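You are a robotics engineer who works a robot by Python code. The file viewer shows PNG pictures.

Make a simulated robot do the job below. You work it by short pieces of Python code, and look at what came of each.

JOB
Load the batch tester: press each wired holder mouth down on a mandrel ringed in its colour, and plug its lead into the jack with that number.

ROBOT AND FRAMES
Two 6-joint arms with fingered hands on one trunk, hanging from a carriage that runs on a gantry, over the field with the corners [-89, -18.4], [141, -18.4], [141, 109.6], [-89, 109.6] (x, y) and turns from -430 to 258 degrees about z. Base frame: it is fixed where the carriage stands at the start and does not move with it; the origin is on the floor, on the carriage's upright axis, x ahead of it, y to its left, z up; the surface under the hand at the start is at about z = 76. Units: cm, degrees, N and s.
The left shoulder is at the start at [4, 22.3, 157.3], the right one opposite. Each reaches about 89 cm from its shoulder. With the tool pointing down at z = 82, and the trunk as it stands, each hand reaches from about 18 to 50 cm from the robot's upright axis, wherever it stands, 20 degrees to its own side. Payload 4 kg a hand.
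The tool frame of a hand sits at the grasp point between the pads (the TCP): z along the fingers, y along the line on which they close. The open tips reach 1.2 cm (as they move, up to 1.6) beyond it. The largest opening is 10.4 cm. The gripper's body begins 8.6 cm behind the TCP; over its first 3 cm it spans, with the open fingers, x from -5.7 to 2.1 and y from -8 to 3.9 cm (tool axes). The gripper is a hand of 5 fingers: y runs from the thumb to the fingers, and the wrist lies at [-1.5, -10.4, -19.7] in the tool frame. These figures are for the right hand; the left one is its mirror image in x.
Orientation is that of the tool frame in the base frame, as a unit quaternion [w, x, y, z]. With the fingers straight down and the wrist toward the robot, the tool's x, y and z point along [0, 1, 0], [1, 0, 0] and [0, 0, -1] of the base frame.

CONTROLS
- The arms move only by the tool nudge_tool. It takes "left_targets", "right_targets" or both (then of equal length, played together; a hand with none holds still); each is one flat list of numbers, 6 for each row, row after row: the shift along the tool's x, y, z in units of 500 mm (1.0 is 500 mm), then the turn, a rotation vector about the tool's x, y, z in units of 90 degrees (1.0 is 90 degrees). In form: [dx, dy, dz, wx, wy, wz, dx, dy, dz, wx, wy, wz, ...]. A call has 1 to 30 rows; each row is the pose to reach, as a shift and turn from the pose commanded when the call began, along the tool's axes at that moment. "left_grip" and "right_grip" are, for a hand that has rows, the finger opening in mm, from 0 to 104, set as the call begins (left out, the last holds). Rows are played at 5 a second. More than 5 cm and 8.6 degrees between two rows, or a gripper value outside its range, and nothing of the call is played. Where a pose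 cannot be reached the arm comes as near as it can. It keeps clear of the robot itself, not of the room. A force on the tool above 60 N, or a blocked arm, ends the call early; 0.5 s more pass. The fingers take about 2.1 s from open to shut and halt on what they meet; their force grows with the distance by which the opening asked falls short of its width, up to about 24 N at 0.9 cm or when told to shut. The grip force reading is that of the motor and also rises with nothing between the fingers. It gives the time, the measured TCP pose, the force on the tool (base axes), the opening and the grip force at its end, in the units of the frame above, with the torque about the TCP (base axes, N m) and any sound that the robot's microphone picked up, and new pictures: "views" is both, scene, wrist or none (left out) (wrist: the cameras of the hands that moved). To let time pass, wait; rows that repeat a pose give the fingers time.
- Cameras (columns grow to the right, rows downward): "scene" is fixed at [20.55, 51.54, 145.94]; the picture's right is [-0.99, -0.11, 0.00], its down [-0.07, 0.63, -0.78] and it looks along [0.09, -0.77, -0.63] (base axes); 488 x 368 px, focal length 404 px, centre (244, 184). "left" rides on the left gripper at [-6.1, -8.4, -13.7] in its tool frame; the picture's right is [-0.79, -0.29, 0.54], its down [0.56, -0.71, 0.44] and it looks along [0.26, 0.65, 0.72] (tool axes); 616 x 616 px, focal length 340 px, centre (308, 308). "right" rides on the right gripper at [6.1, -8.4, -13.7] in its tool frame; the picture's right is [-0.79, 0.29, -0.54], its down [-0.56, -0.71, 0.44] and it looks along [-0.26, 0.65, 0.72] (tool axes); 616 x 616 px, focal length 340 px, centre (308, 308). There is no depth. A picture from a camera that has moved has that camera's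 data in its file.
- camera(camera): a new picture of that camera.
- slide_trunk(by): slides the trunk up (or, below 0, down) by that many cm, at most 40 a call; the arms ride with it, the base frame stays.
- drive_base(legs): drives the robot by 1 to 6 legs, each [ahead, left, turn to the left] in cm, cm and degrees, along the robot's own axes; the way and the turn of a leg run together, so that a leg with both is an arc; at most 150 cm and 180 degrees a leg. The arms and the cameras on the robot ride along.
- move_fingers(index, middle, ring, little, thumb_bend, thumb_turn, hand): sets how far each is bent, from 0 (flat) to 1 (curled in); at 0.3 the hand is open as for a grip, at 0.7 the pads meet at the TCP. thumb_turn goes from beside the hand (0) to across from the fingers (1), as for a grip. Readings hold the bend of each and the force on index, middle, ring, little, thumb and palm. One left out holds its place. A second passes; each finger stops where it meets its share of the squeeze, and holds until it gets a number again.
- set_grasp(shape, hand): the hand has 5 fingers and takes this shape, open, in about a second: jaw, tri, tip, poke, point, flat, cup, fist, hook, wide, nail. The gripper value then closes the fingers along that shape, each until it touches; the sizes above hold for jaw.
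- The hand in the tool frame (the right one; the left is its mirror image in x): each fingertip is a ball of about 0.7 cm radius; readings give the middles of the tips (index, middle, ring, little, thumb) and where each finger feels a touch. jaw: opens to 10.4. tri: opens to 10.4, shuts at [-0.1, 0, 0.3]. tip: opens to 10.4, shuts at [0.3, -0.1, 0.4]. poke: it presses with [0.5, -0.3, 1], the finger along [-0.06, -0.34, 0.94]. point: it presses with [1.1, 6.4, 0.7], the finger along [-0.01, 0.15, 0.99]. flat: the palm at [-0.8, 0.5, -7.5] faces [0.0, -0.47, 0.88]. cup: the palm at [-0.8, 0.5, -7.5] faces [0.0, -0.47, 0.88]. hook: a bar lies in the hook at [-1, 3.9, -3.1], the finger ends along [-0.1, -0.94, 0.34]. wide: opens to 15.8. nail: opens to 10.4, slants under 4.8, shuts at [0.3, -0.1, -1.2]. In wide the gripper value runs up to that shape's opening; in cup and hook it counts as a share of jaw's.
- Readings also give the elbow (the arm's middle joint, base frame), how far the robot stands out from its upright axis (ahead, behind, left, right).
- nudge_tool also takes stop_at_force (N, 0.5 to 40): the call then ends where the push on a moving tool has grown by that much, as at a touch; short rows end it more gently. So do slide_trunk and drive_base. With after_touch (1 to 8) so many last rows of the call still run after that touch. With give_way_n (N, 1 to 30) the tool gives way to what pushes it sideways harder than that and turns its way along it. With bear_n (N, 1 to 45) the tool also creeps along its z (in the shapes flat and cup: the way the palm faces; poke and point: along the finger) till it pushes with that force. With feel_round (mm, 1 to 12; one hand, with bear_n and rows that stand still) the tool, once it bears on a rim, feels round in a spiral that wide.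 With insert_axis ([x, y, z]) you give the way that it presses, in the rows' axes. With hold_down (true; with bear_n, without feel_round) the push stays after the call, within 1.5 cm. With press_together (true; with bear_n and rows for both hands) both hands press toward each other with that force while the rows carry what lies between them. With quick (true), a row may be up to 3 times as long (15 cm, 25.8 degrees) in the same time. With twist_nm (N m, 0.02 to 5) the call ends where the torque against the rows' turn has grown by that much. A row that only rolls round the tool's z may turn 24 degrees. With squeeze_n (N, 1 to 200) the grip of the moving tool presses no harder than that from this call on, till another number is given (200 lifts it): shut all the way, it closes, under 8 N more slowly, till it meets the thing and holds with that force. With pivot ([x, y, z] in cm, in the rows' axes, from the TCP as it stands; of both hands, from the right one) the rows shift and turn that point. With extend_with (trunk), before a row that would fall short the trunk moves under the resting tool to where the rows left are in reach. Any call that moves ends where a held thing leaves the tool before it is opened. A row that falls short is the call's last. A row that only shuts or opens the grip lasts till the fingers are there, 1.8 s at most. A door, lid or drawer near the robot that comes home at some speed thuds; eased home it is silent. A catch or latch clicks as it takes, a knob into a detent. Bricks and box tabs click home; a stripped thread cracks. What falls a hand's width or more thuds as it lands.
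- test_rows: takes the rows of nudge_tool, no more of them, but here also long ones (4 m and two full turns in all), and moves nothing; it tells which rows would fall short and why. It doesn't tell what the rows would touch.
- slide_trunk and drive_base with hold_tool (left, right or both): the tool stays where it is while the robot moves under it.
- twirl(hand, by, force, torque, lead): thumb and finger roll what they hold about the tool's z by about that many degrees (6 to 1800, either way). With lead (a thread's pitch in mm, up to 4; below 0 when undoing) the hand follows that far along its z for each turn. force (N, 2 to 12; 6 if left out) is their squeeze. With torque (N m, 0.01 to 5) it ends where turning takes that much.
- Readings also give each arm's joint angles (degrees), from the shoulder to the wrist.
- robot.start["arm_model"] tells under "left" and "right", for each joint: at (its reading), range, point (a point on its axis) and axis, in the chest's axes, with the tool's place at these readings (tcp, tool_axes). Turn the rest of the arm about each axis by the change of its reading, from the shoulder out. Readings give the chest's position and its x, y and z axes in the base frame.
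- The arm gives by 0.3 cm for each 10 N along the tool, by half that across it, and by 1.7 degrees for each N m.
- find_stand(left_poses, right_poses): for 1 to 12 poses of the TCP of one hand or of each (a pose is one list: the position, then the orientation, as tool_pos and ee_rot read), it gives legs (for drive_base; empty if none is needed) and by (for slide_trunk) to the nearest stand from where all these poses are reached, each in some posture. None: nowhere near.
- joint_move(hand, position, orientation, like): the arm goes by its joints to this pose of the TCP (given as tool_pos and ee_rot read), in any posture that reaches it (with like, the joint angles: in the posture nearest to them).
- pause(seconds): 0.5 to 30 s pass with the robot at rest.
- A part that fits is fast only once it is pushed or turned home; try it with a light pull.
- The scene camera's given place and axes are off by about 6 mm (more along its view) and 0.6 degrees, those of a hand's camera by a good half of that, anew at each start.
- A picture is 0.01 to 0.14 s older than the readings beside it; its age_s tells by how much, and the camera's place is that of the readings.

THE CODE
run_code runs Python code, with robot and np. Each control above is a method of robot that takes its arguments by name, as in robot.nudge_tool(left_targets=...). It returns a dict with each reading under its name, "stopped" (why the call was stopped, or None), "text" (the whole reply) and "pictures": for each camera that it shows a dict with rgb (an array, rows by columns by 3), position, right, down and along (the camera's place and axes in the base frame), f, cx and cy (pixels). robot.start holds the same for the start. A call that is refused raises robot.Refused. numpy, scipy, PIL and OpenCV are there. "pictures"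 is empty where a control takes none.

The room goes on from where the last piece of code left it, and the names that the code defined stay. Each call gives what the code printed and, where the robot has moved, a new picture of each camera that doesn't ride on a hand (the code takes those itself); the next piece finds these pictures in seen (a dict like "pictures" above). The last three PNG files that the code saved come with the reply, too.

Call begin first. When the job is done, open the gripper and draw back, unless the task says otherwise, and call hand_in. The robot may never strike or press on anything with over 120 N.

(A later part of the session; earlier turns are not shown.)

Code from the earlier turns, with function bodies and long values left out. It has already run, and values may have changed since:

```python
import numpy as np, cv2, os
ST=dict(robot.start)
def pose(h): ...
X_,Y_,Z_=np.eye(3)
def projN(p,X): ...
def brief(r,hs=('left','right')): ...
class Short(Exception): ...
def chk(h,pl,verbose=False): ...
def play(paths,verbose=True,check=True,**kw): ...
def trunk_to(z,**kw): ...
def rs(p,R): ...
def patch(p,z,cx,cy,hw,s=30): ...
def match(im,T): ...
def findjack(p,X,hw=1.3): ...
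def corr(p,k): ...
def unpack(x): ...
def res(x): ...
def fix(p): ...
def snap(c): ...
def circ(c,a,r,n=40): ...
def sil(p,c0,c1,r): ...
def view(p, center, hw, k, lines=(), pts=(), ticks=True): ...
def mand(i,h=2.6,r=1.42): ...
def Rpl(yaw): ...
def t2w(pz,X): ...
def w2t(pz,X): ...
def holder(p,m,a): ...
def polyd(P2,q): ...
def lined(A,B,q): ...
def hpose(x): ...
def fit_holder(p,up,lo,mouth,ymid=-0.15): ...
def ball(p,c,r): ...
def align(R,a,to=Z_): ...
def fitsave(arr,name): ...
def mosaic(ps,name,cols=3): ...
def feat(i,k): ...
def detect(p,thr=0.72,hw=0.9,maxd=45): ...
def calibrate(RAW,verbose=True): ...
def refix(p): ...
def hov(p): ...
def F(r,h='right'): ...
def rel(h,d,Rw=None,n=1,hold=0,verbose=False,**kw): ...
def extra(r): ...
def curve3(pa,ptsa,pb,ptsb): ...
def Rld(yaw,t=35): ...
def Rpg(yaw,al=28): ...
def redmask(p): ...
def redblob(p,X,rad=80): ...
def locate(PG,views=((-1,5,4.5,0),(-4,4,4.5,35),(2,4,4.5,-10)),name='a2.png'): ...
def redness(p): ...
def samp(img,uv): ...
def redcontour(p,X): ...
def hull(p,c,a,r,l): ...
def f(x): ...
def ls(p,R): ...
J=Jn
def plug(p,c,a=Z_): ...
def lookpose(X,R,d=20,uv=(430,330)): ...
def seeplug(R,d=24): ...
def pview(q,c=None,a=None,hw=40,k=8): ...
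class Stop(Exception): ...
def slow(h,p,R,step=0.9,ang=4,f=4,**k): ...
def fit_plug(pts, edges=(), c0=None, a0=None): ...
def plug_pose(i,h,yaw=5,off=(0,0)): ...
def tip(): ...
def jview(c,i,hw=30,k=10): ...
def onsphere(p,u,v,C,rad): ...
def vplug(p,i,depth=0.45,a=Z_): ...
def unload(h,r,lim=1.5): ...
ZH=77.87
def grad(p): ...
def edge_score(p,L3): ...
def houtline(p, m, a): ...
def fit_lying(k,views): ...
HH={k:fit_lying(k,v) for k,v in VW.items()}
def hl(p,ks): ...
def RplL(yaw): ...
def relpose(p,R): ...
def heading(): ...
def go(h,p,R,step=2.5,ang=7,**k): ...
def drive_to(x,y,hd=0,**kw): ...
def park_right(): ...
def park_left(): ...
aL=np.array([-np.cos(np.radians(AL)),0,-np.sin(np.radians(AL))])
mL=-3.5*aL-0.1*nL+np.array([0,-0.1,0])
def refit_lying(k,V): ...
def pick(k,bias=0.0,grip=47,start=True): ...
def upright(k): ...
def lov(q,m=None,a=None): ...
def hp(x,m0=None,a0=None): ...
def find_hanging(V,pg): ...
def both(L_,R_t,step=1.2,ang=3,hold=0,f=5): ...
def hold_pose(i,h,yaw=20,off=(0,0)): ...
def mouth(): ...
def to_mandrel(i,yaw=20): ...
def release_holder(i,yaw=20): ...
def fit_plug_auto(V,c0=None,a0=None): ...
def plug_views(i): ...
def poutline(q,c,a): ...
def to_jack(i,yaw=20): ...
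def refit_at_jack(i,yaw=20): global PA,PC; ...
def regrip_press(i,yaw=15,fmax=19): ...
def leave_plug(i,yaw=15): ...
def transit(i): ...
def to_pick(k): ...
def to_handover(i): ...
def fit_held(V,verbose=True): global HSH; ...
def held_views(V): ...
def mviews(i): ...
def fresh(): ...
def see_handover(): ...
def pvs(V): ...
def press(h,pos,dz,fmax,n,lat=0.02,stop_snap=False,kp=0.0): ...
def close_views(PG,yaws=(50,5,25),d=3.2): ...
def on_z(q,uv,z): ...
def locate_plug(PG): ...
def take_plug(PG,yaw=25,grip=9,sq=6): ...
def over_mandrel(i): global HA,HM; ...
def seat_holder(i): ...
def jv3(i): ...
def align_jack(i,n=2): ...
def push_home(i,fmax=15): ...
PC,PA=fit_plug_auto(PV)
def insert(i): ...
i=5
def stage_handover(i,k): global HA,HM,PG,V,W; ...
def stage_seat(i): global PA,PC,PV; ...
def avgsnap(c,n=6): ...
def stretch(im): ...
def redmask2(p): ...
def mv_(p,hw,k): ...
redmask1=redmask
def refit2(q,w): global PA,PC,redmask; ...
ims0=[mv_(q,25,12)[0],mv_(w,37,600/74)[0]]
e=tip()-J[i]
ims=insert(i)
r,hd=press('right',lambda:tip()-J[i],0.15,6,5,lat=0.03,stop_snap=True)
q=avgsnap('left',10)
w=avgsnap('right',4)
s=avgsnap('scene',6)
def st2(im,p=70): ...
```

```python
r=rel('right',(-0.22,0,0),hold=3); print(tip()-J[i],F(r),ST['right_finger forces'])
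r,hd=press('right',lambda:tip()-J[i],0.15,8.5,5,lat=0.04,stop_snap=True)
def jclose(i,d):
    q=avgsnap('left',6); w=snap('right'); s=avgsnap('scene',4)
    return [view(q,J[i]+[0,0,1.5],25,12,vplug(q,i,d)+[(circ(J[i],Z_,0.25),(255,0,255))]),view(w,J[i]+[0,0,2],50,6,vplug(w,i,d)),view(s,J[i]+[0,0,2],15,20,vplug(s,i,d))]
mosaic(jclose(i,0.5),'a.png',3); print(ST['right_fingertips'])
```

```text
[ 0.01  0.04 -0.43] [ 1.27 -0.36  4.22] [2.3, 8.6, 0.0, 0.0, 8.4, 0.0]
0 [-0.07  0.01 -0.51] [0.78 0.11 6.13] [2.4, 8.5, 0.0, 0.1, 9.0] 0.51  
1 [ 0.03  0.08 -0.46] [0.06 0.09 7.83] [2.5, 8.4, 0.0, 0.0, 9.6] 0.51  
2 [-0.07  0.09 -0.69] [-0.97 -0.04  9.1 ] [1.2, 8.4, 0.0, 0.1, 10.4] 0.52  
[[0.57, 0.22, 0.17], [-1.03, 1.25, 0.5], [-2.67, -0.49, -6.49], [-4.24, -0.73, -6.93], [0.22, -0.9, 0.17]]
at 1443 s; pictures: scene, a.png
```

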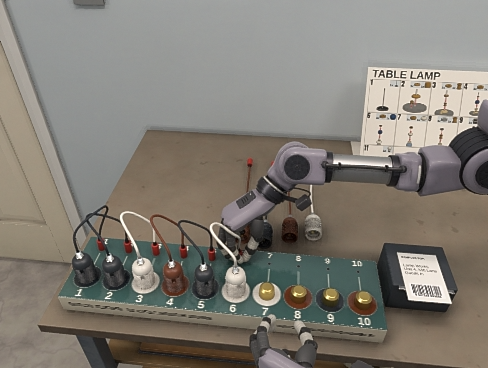

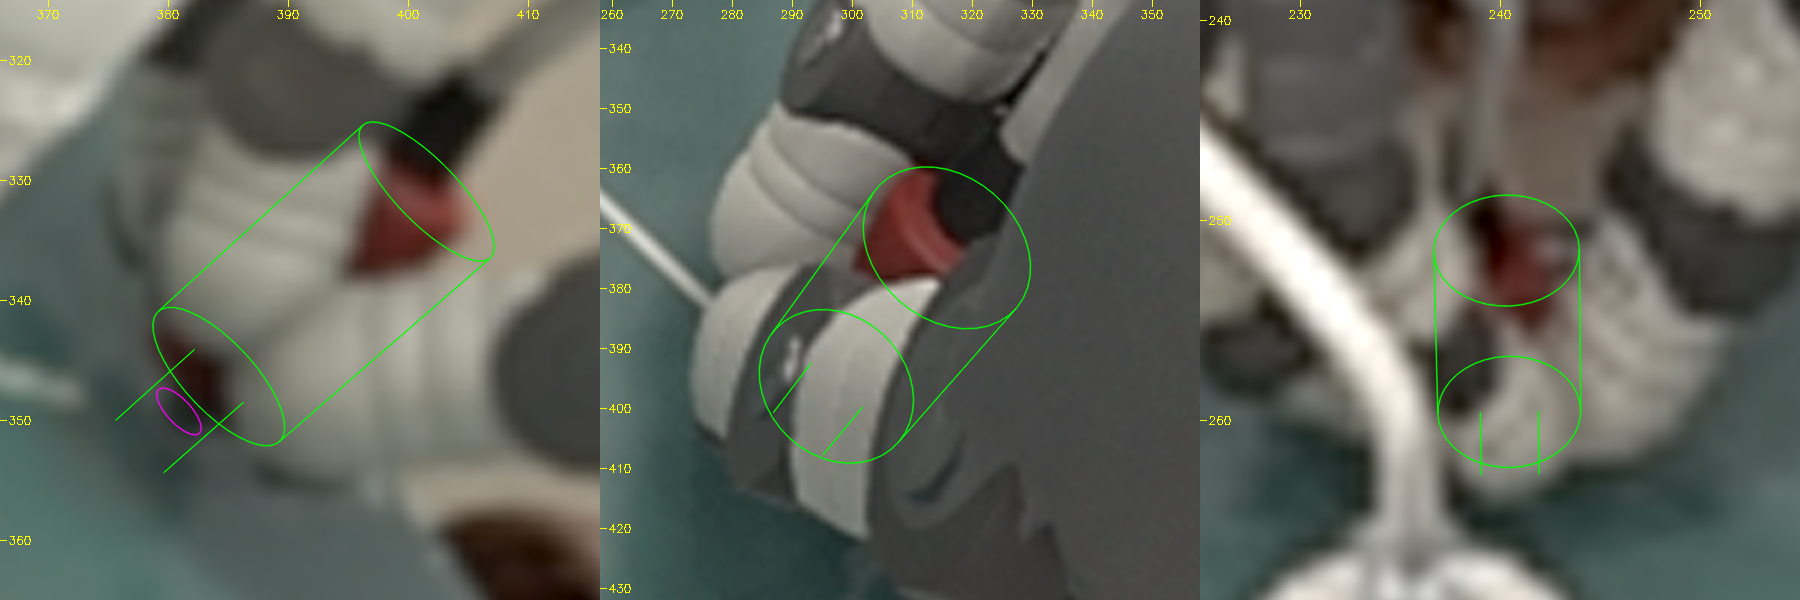

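```python
r=unload('right',r)
r=rel('right',(0,0,0),hold=4,right_grip=22); print(F(r))
mosaic(jclose(i,0.5),'a.png',3)
```

```text
unloaded [1.68 0.03 0.69]
[ 0.32 -0.65 -0.14]
at 1450 s; pictures: scene, a.png
```

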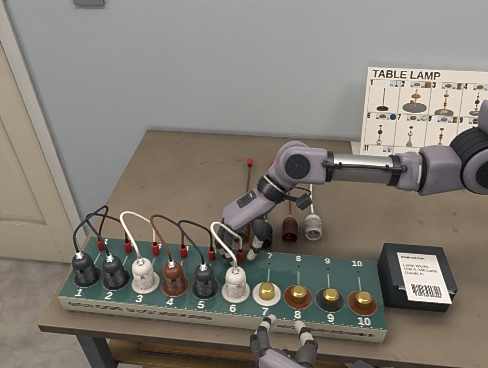

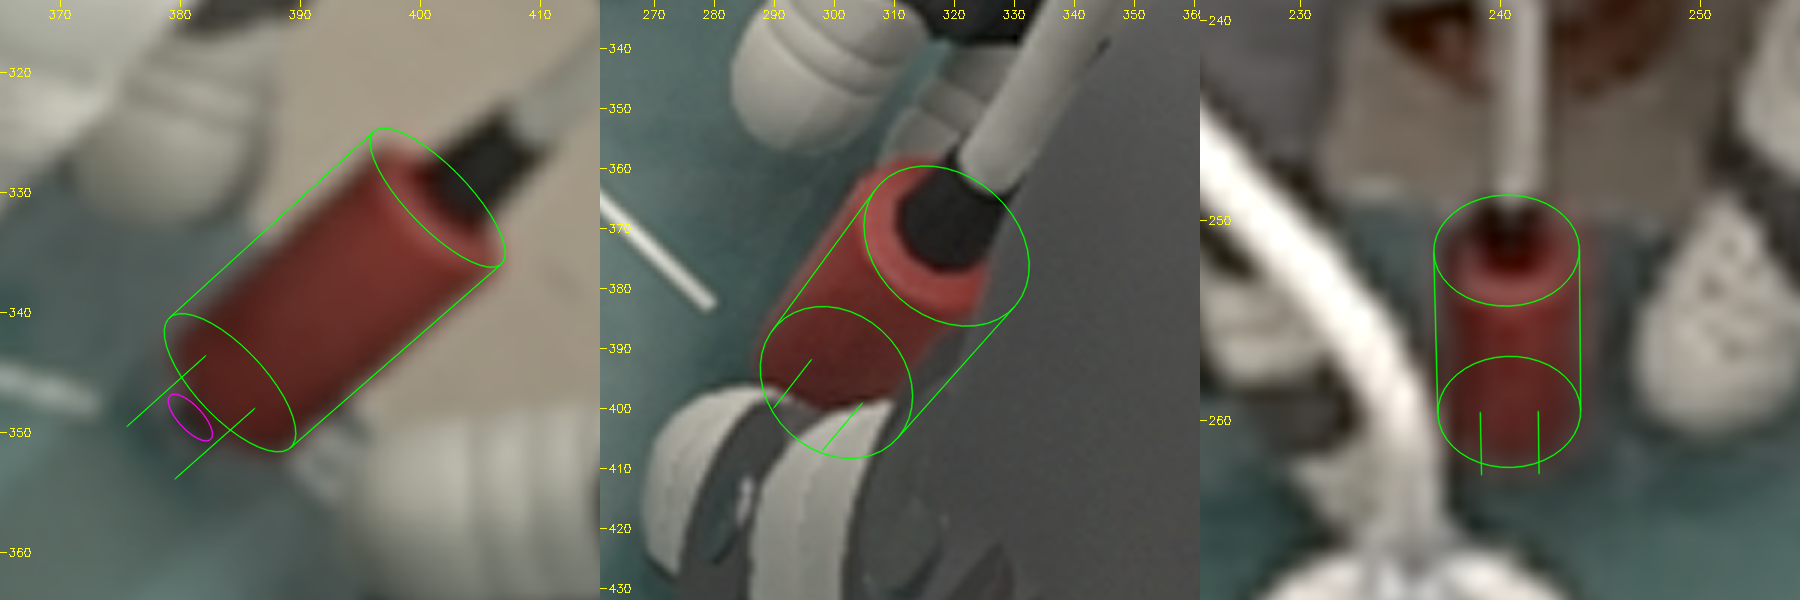

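```python
hd,im=regrip_press(i); print(hd)
ims=[im]+(leave_plug(i) if hd else jclose(i,1.0)[:2]); mosaic(ims,'a.png',3)
```

```text
regrip [ 0.39 -0.08  0.14] [3.6, 7.1, 0.1, 0.0, 9.9, 0.0] [[0.56, 0.35, 0.3], [-1.01, 0.71, 0.35]] [-0.05, -1.59, 0.22]
0 [ 0.08 -0.08 -0.08] [-0.57 -0.13  4.27] [5.2, 8.5, 0.1, 0.0, 13.6] 0.55  
1 [ 0.13 -0.11 -0.12] [-0.46 -0.22  6.56] [5.7, 8.4, 0.1, 0.0, 13.8] 0.55  
2 [ 0.29 -0.04 -0.12] [-1.23  0.28 10.45] [6.0, 8.1, 0.0, 0.0, 15.1] 0.57  
3 [ 0.36 -0.07 -0.13] [-1.28  0.21 13.6 ] [6.1, 9.2, 0.0, 0.0, 15.6] 0.58  
4 [ 0.36 -0.03 -0.21] [-0.92  0.77 15.61] [6.2, 9.9, 0.0, 0.0, 16.3] 0.58  
5 [ 0.25  0.05 -0.45] [-1.12  0.67 17.36] [7.0, 10.0, 0.0, 0.1, 15.6] 0.6  
6 [ 0.3   0.04 -0.6 ] [ 0.41  0.78 16.9 ] [8.2, 10.4, 0.0, 0.1, 15.4] 0.61  
7 [ 0.4  -0.01 -0.71] [-0.03  1.03 17.89] [7.9, 10.7, 0.0, 0.1, 14.7] 0.66  
8 [ 0.39  0.2  -1.02] [ 0.07  1.54 15.96] [5.9, 12.5, 0.0, 0.0, 14.4] 0.67  
9 [ 0.47  0.15 -1.  ] [-0.52  1.91 18.87] [5.5, 16.1, 0.1, 0.0, 15.6] 0.74  
10 [ 0.47  0.19 -1.1 ] [-0.57  1.43 21.93] [4.6, 18.6, 0.1, 0.0, 16.0] 0.78  
unloaded [2.49 0.5  1.13]
[]
at 1476 s; pictures: scene, a.png
```

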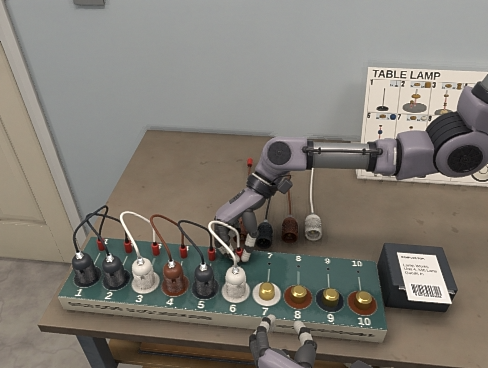

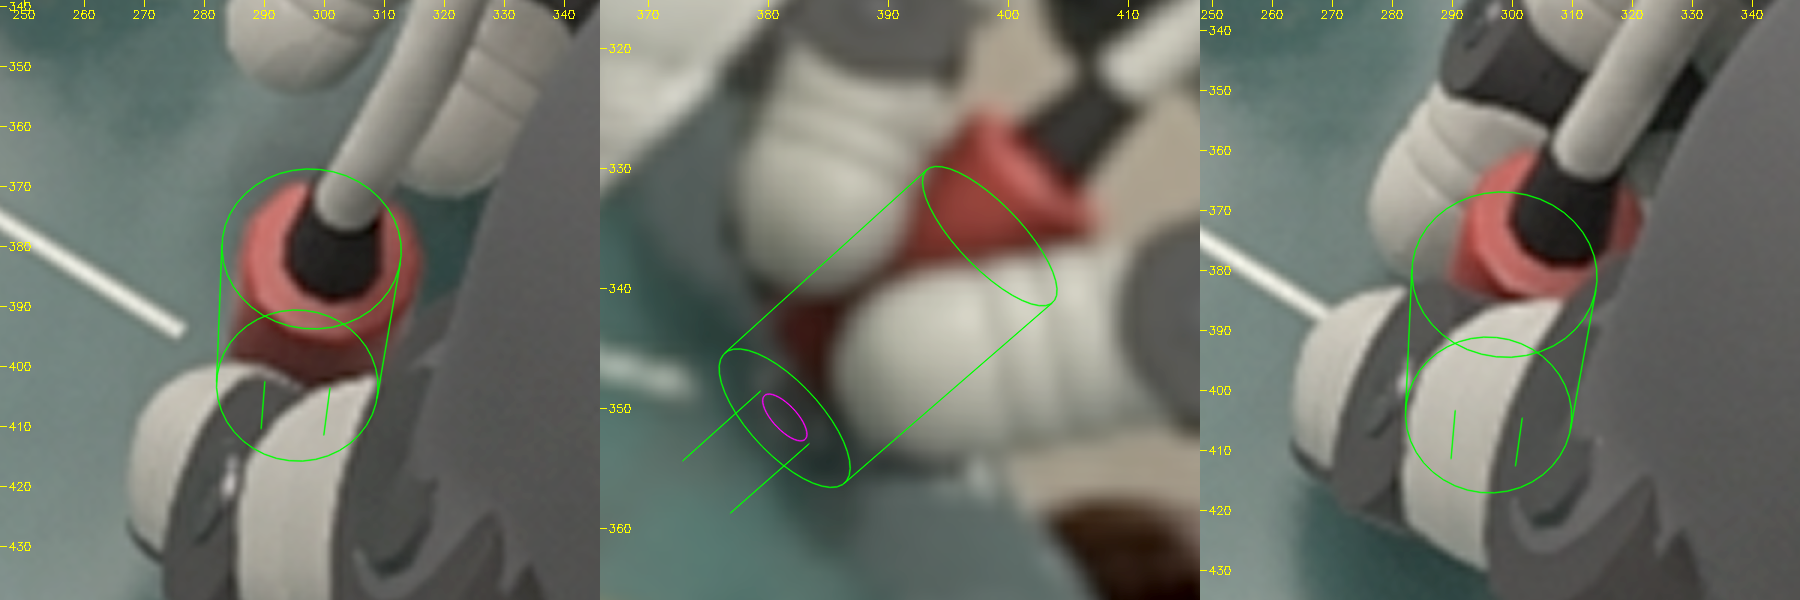

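```python
fresh(); R=Rld(15,30); tgt=J[i]+[0,0,2.65]+0.3*R[:,1]
print(pose('right')[0]-tgt,F(ST if False else fresh()),ST['right_finger forces'],ST['right_fingertips'])
print([t2w(pose('right'),np.array(t))-J[i] for t in ST['right_fingertips']])
q=avgsnap('left',8); w=avgsnap('right',3); s=avgsnap('scene',6)
mosaic([st2(view(q,J[i]+[0,0,1.5],25,12,vplug(q,i,0.3)),85),st2(view(q,J[i]+[0,0,0.3],12,25,[(circ(J[i],Z_,0.25),(255,0,255))]),55),view(w,J[i]+[0,0,2.6],30,10,vplug(w,i,0.3)),view(s,J[i]+[0,0,2],15,20,vplug(s,i,0.3))],'a.png',2)
```

```text
[ 0.37  0.16 -0.98] [2.7  0.05 1.05] [4.0, 11.8, 0.0, 0.0, 10.0, 0.0] [[0.6, 0.25, 0.31], [-0.98, 0.54, 0.22], [-2.74, -0.36, -6.58], [-4.23, -0.69, -7.13], [0.54, -1.55, 0.23]]
[array([0.73, 0.95, 1.7 ]), array([ 1.37, -0.34,  0.99]), array([ 1.71, -5.34,  5.99]), array([ 1.78, -6.94,  5.72]), array([-0.99,  0.41,  1.73])]
at 1477 s; pictures: scene, a.png
```

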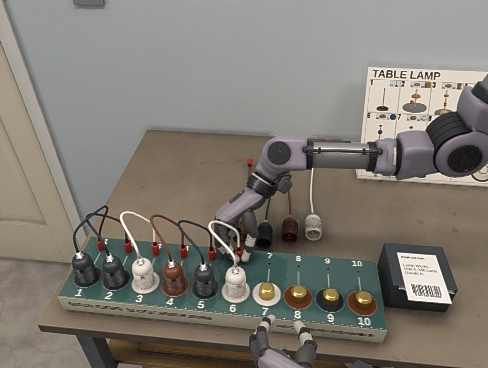

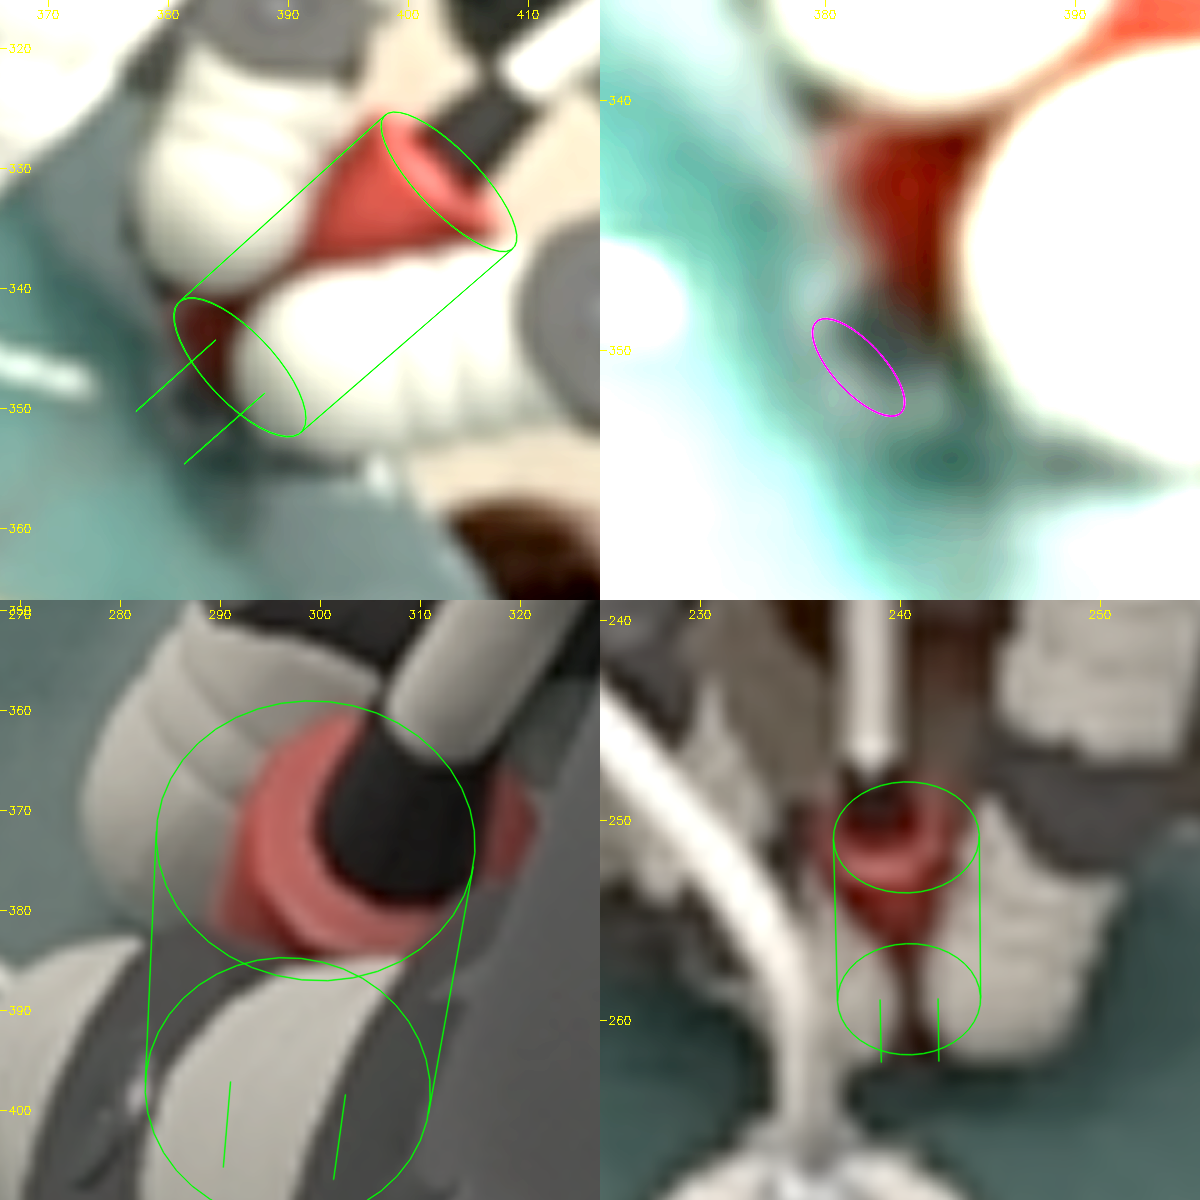

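```python
r=rel('right',(0.03,0.05,0),hold=3,right_grip=0,squeeze_n=6); print(F(r),ST['right_finger forces'])
r,hd=press('right',lambda:pose('right')[0]-tgt,0.12,5,4,lat=0.03,stop_snap=True)
r=rel('right',(0,0,0),hold=4,right_grip=24); print(F(r))
ims=jclose(i,0.5)
mosaic(ims,'a.png',3)
```

```text
[ 2.34 -1.16  2.41] [1.4, 7.4, 0.0, 0.0, 4.8, 0.1]
0 [ 0.37  0.34 -1.02] [ 1.75 -1.09  3.7 ] [0.4, 6.7, 0.1, 0.0, 5.2] 0.71  
1 [ 0.49  0.14 -0.99] [1.15 0.5  6.26] [0.7, 7.3, 0.1, 0.0, 5.4] 0.72  
[-2.14 -0.65  2.82]
at 1484 s; pictures: scene, a.png
```

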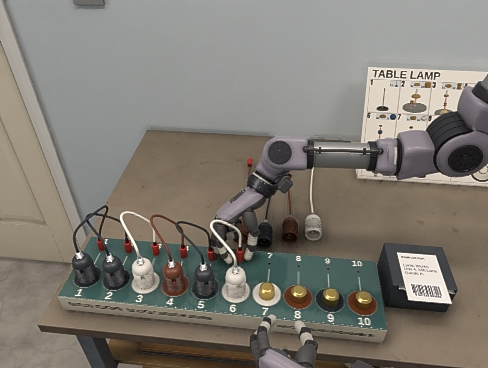

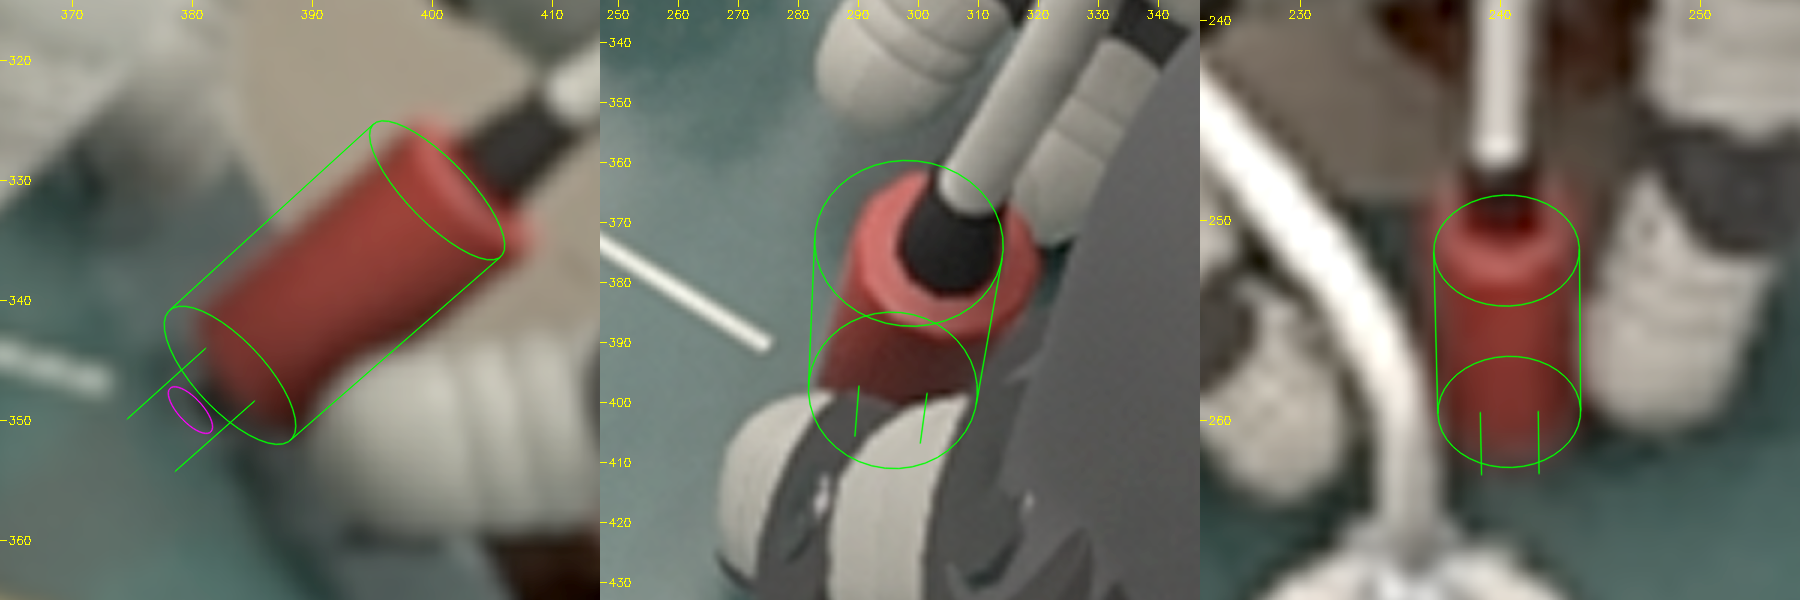

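```python
r=rel('right',(-0.25,0,0.7),n=2,hold=2); print(F(r))
R=Rld(20,12); cP=J[i]+[0,-0.17,1.85]; gp=np.array([-0.2,0.0,0.8]); tgt=cP-R@gp
slow('right',tgt,R,step=0.3,ang=2.5,hold=2,f=2.5,verbose=False); slow('right',tgt,R,hold=2,f=2.5,verbose=False); r=fresh()
print(pose('right')[0]-tgt,F(r))
ims=jclose(i,0.4); w=snap('right'); ims[1]=view(w,J[i]+[0,0,2],50,6,vplug(w,i,0.4)+[(l,(0,255,255)) for l in plug(w,t2w(pose('right'),gp))])
mosaic(ims,'a.png',3)
```

```text
[ 0.21 -0.35  0.02]
[-0.11 -0.15 -0.11] [ 0.07 -0.11 -0.4 ]
at 1488 s; pictures: scene, a.png
```

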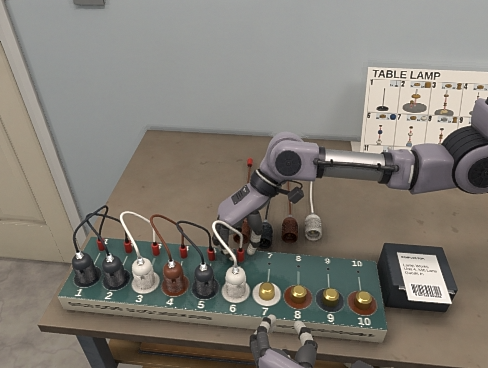

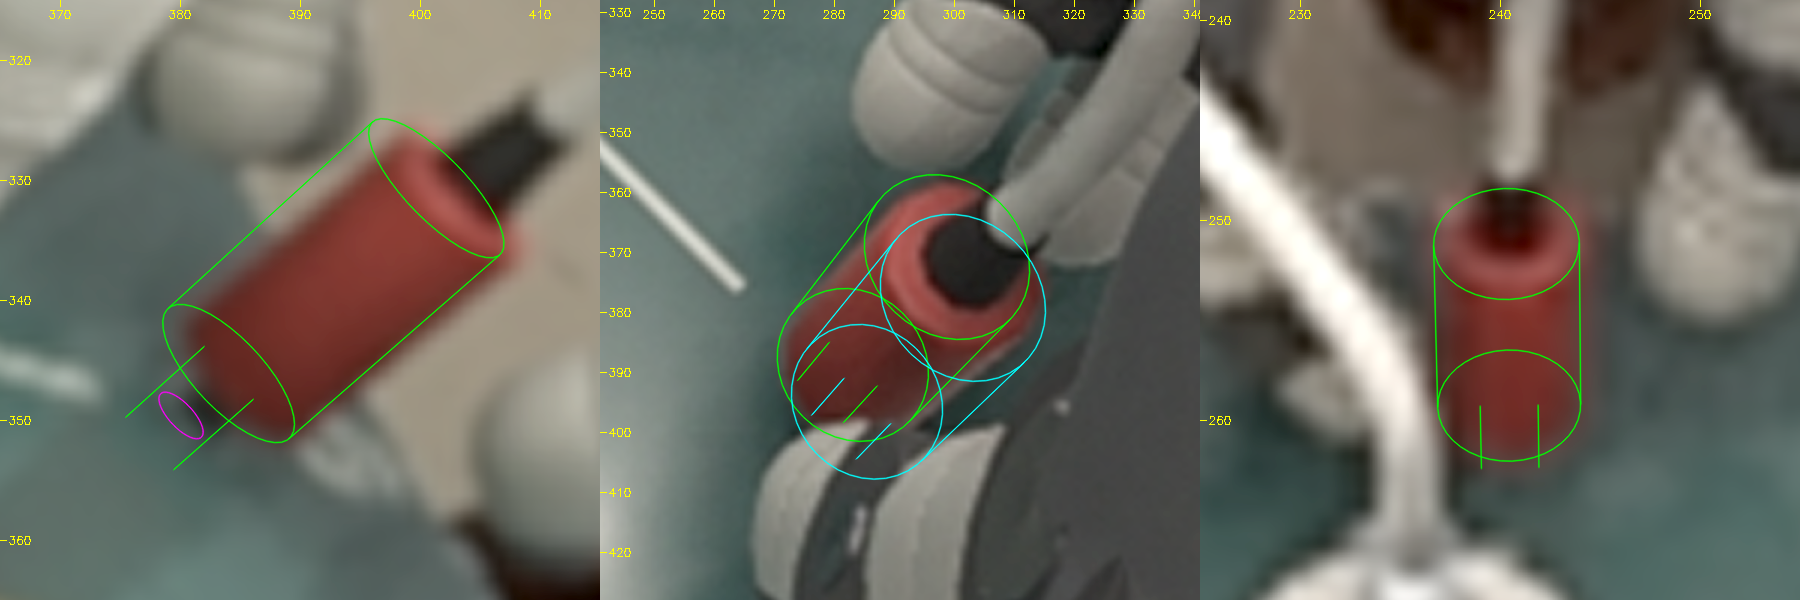

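```python
r=rel('right',(0.06,0.17,0.05),hold=2)
r=rel('right',(0,0,0),hold=4,right_grip=0,squeeze_n=14); print('regrip',pose('right')[0]-tgt,F(r),ST['right_finger forces'],ST['right_fingertips'][:2],ST['right_fingertips'][4])
im0=jclose(i,0.4)
r,hd=press('right',lambda:pose('right')[0]-tgt,0.18,15,10,lat=0.04,stop_snap=True)
if hd: r,_=press('right',lambda:pose('right')[0]-tgt,0.15,11.5,3,lat=0.04)
mosaic(im0+jclose(i,1.0),'a.png',3); print(hd)
```

```text
regrip [-0.07  0.05  0.07] [-0.12 -0.31  0.35] [5.5, 4.2, 0.0, 0.1, 9.8, 0.0] [[0.58, 1.06, 0.39], [-0.94, 1.08, 0.34]] [-0.05, -1.06, 0.33]
0 [0.12 0.15 0.  ] [-1.42 -0.31  3.67] [7.5, 6.2, 0.0, 0.0, 14.9] 0.6  
1 [ 0.14  0.14 -0.03] [-1.65  0.13  6.19] [8.0, 6.2, 0.1, 0.0, 15.6] 0.62  
2 [ 0.17  0.22 -0.02] [-1.67 -0.16  9.21] [8.1, 6.9, 0.0, 0.0, 16.1] 0.63  
3 [ 0.2   0.19 -0.07] [-2.47  0.26 11.86] [8.5, 6.7, 0.0, 0.0, 17.1] 0.65  
4 [ 0.12  0.06 -0.12] [-2.32 -0.19 13.51] [9.4, 7.3, 0.1, 0.0, 18.0] 0.69  
5 [-0.04 -0.02 -0.54] [ 0.23 -0.03  8.39] [9.5, 8.9, 0.1, 0.1, 15.8] 0.68  [('heard', 'snap')]
0 [-0.02 -0.   -0.57] [-0.54 -0.14 11.17] [9.6, 8.8, 0.0, 0.0, 16.6] 0.69  
1 [-0.12  0.16 -0.56] [-1.03  1.04 15.15] [10.3, 8.7, 0.0, 0.0, 17.5] 0.69  
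['snap']
at 1498 s; pictures: scene, a.png
```

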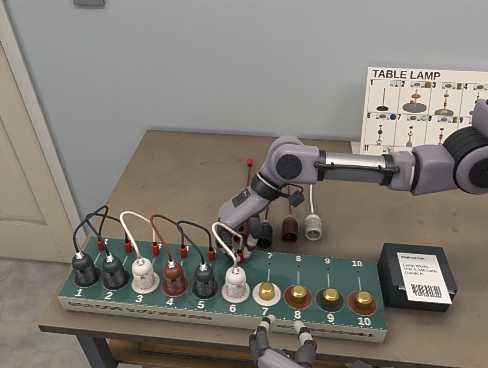

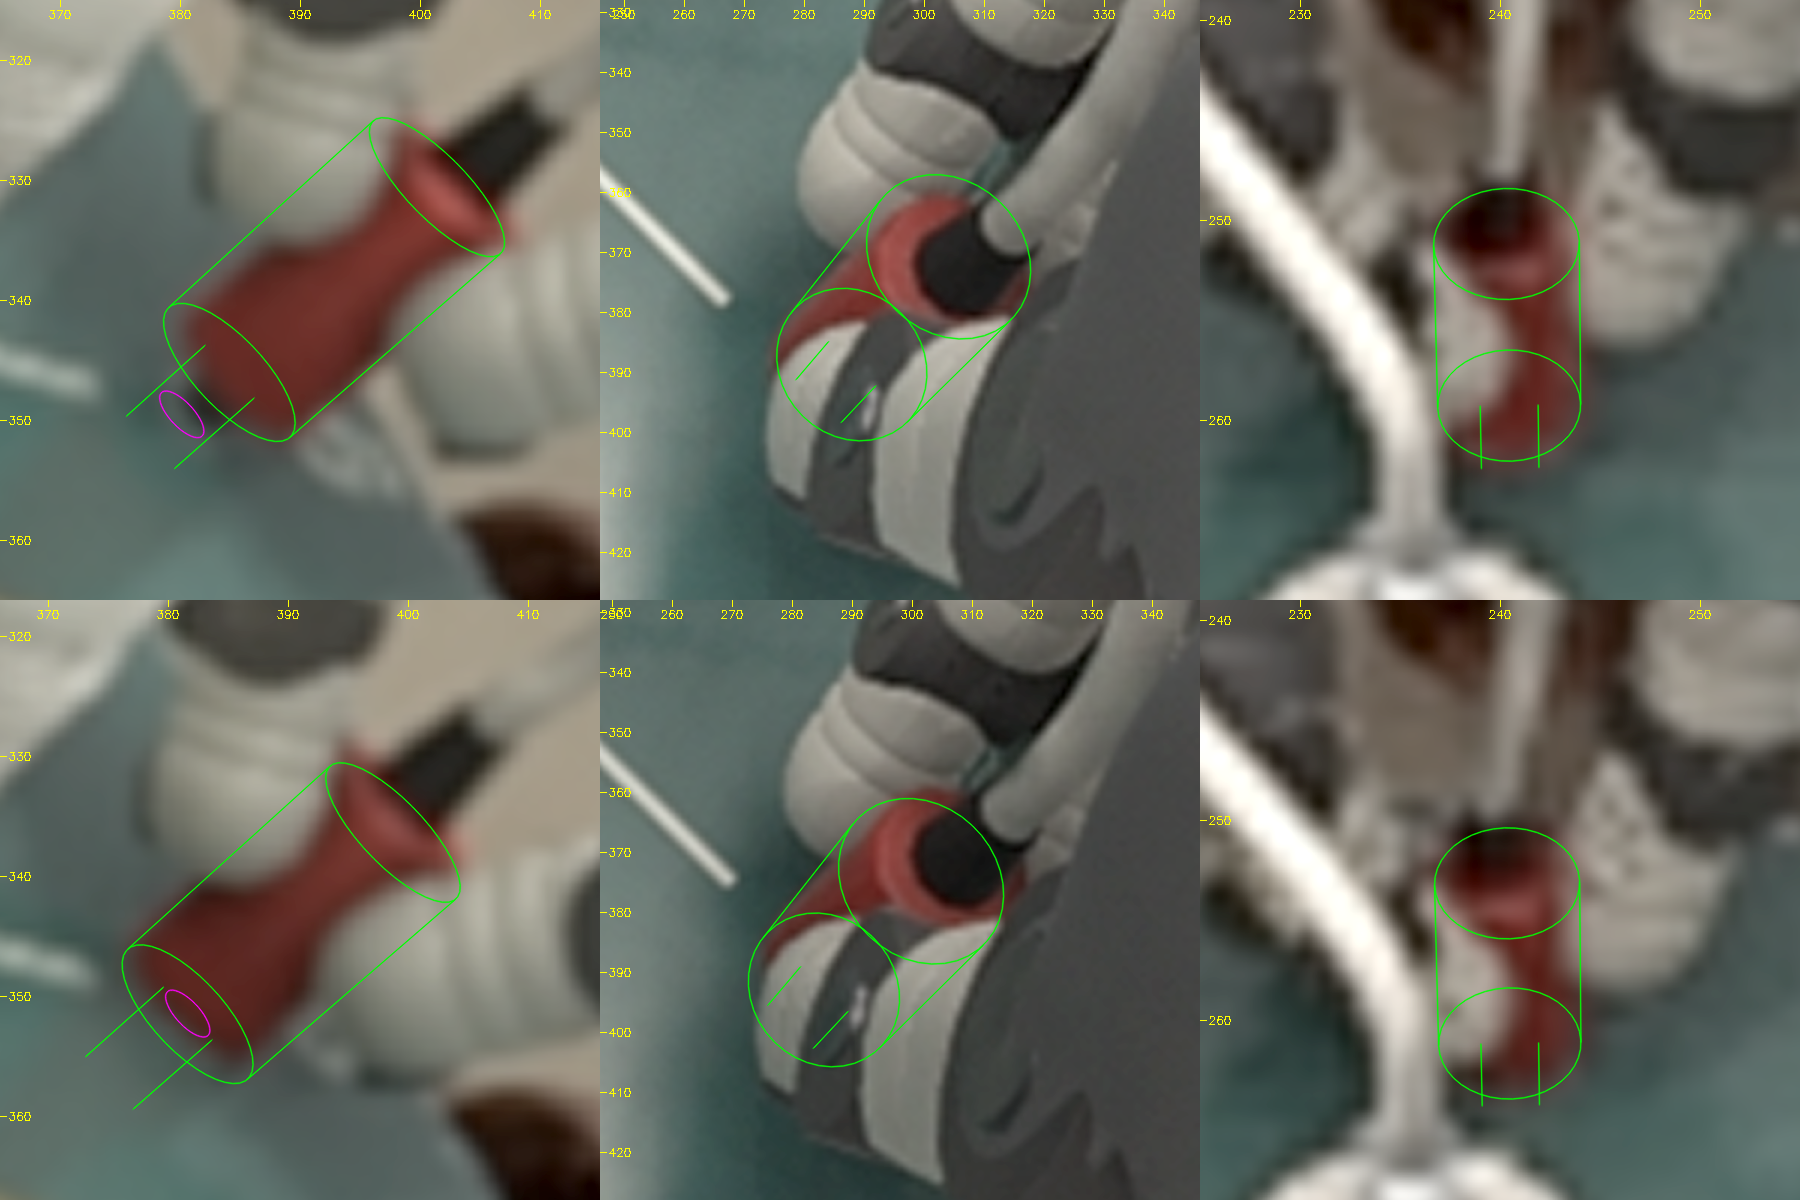

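```python
def unload_soft(h,r,lim=4.5):
    for k in range(6):
        f=F(r,h)
        if f[2]<lim: break
        r=rel(h,(np.clip(f[0]*0.025,-.1,.1),np.clip(f[1]*0.025,-.1,.1),np.clip((f[2]-3)*0.04,0.08,0.35)),n=2,hold=3)
    print('unloaded',F(r,h)); return r
def push_home(i,fmax=15):
    r=rel('right',(0,0,0),hold=3,right_grip=0,squeeze_n=14); print(tip()-J[i],F(r),ST['right_finger forces'])
    r,hd=press('right',lambda:tip()-J[i],0.18,fmax,10,lat=0.04,stop_snap=True)
    if hd: r,_=press('right',lambda:tip()-J[i],0.15,11.5,3,lat=0.04)
    ims=jv3(i); r=unload_soft('right',r); return hd,ims
r=unload_soft('right',r)
ims=leave_plug(i); mosaic(ims,'b.png',2)
transit(5); i=6; k=9
V=to_pick(k); refit_lying(k,V); refit_lying(8,V)
mosaic([view(q,(HH[k][0]+2,HH[k][1]-3,ZH),120,3,hl(q,[8,9])) for q in V],'a.png',2)
```

```text
unloaded [ 2.22 -0.26  4.37]
holder 9 [ 12.42 -14.22   0.3 ] -> [ 12.24 -14.3   -0.19]
holder 8 [ 17.77 -12.86   0.7 ] -> [ 17.6  -12.89   1.02]
at 1530 s; pictures: scene, b.png, a.png
```

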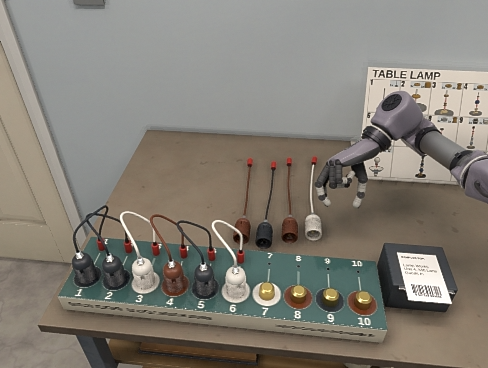

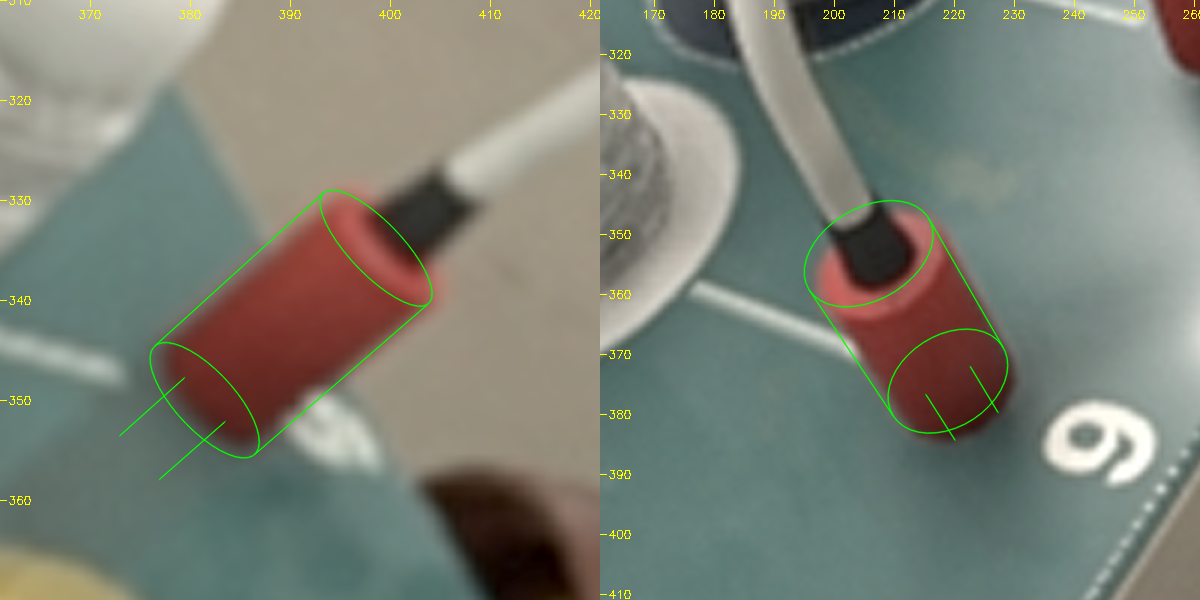

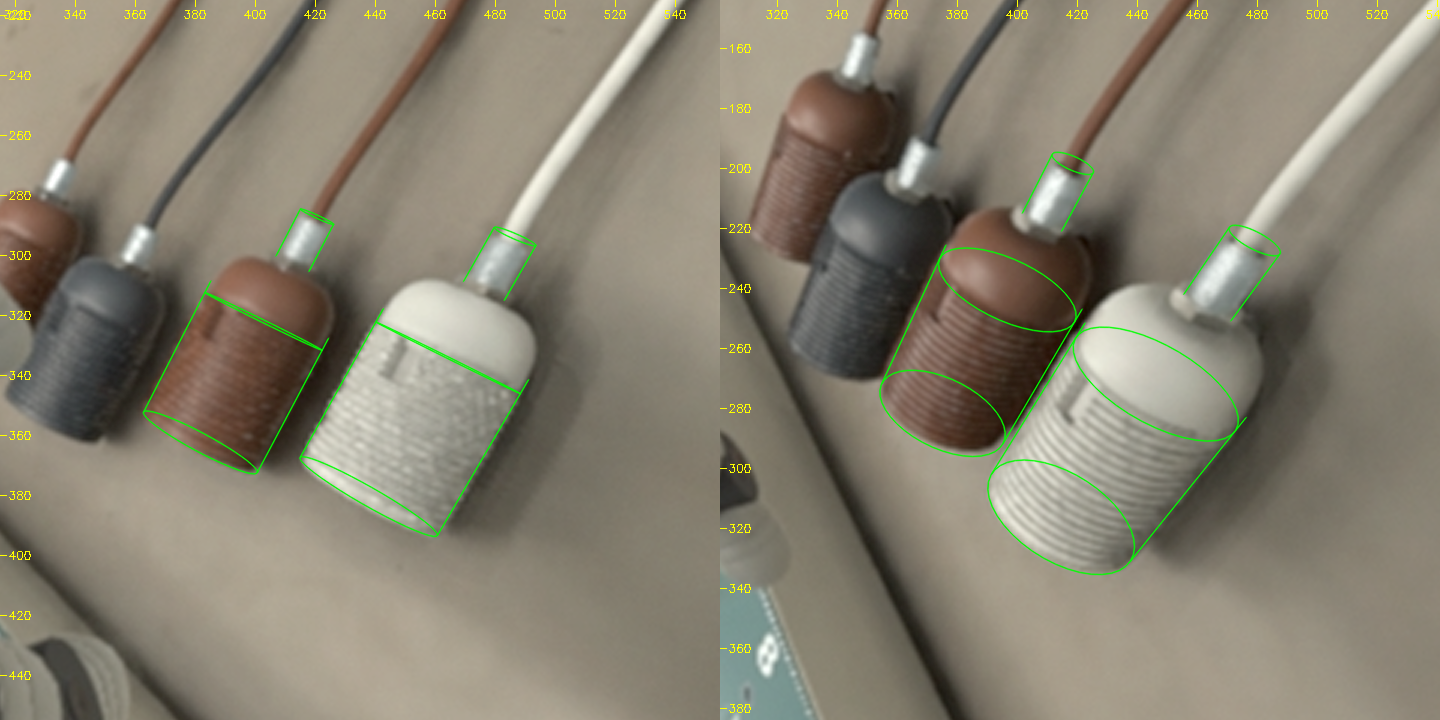

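```python
tgt,R=pick(k,bias=-0.4,grip=47)
q=snap('left'); mosaic([view(q,t2w(pose('left'),mL+3*aL),150,2.4,lov(q)+hl(q,[8]))],'b.png',1)
stage_handover(i,k)
```

```text
down [-0.05 -0.01  0.14] [-0.02 -0.03  0.2 ] False None
t=1536.3 stop=None
  left: p=[11.87, -17.8, 78.12] F=[0.25, 0.31, 0.2] T=[-0.01, -0.01, 0.02] w=2.69 gf=23.9 ff=[11.3, 11.3, 0.0, 0.0, 22.2, 0.0] j=[20, 0, 0, 37, -48, -83, 74]
  !! left_touch: [[-0.7, 1.7, 0.32], [0.89, 1.57, 0.55], None, None, [0.0, -2.02, 0.47]]
[[-0.76, 2.12, 0.38], [0.99, 2.02, 0.43], [2.68, -0.56, -6.4], [4.2, -0.96, -6.77], [0.03, -2.45, 0.29]]
t=1542.4 stop=None
  left: p=[12.22, -23.13, 100.98] F=[-0.11, -0.48, -0.46] T=[-0.01, 0.03, -0.01] w=2.69 gf=23.8 ff=[11.3, 11.0, 0.1, 0.0, 21.4, 0.0] j=[-24, 19, 0, 116, -25, -43, 115]
  !! left_touch: [[-0.69, 1.68, 0.32], [0.87, 1.6, 0.44], None, None, [0.06, -1.95, 0.41]]
[16.02 -1.54 99.44]
held: y,n,axial,tilt y,tilt n,shift [-0.18 -0.07  0.1   4.08  3.61  0.15  0.01 -0.07] -17.71
held: y,n,axial,tilt y,tilt n,shift [-0.18 -0.07  0.1   4.08  3.61  0.15  0.01 -0.08] -17.7
held: y,n,axial,tilt y,tilt n,shift [-0.18 -0.06  0.07  3.98  2.99  0.12 -0.06 -0.04] -17.58
held: y,n,axial,tilt y,tilt n,shift [-0.16 -0.11 -0.01  4.78  2.31  0.16 -0.01 -0.06] -17.28
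plug [16.48 -8.95 88.98] [array([0.4, 0.3]), array([-0.2, -0.5])] [np.int32(376), np.int32(359)]
plug rel. mouth [  0.46  -7.41 -10.46]
plug [16.39 -9.31 89.24] [array([0.3, 0.2]), array([0.9, 1.2]), array([-0.9, -1.5])] [-0.09 -0.36  0.26] [960, 928, 950]
at 1574 s; pictures: scene, b.png, a.png
```

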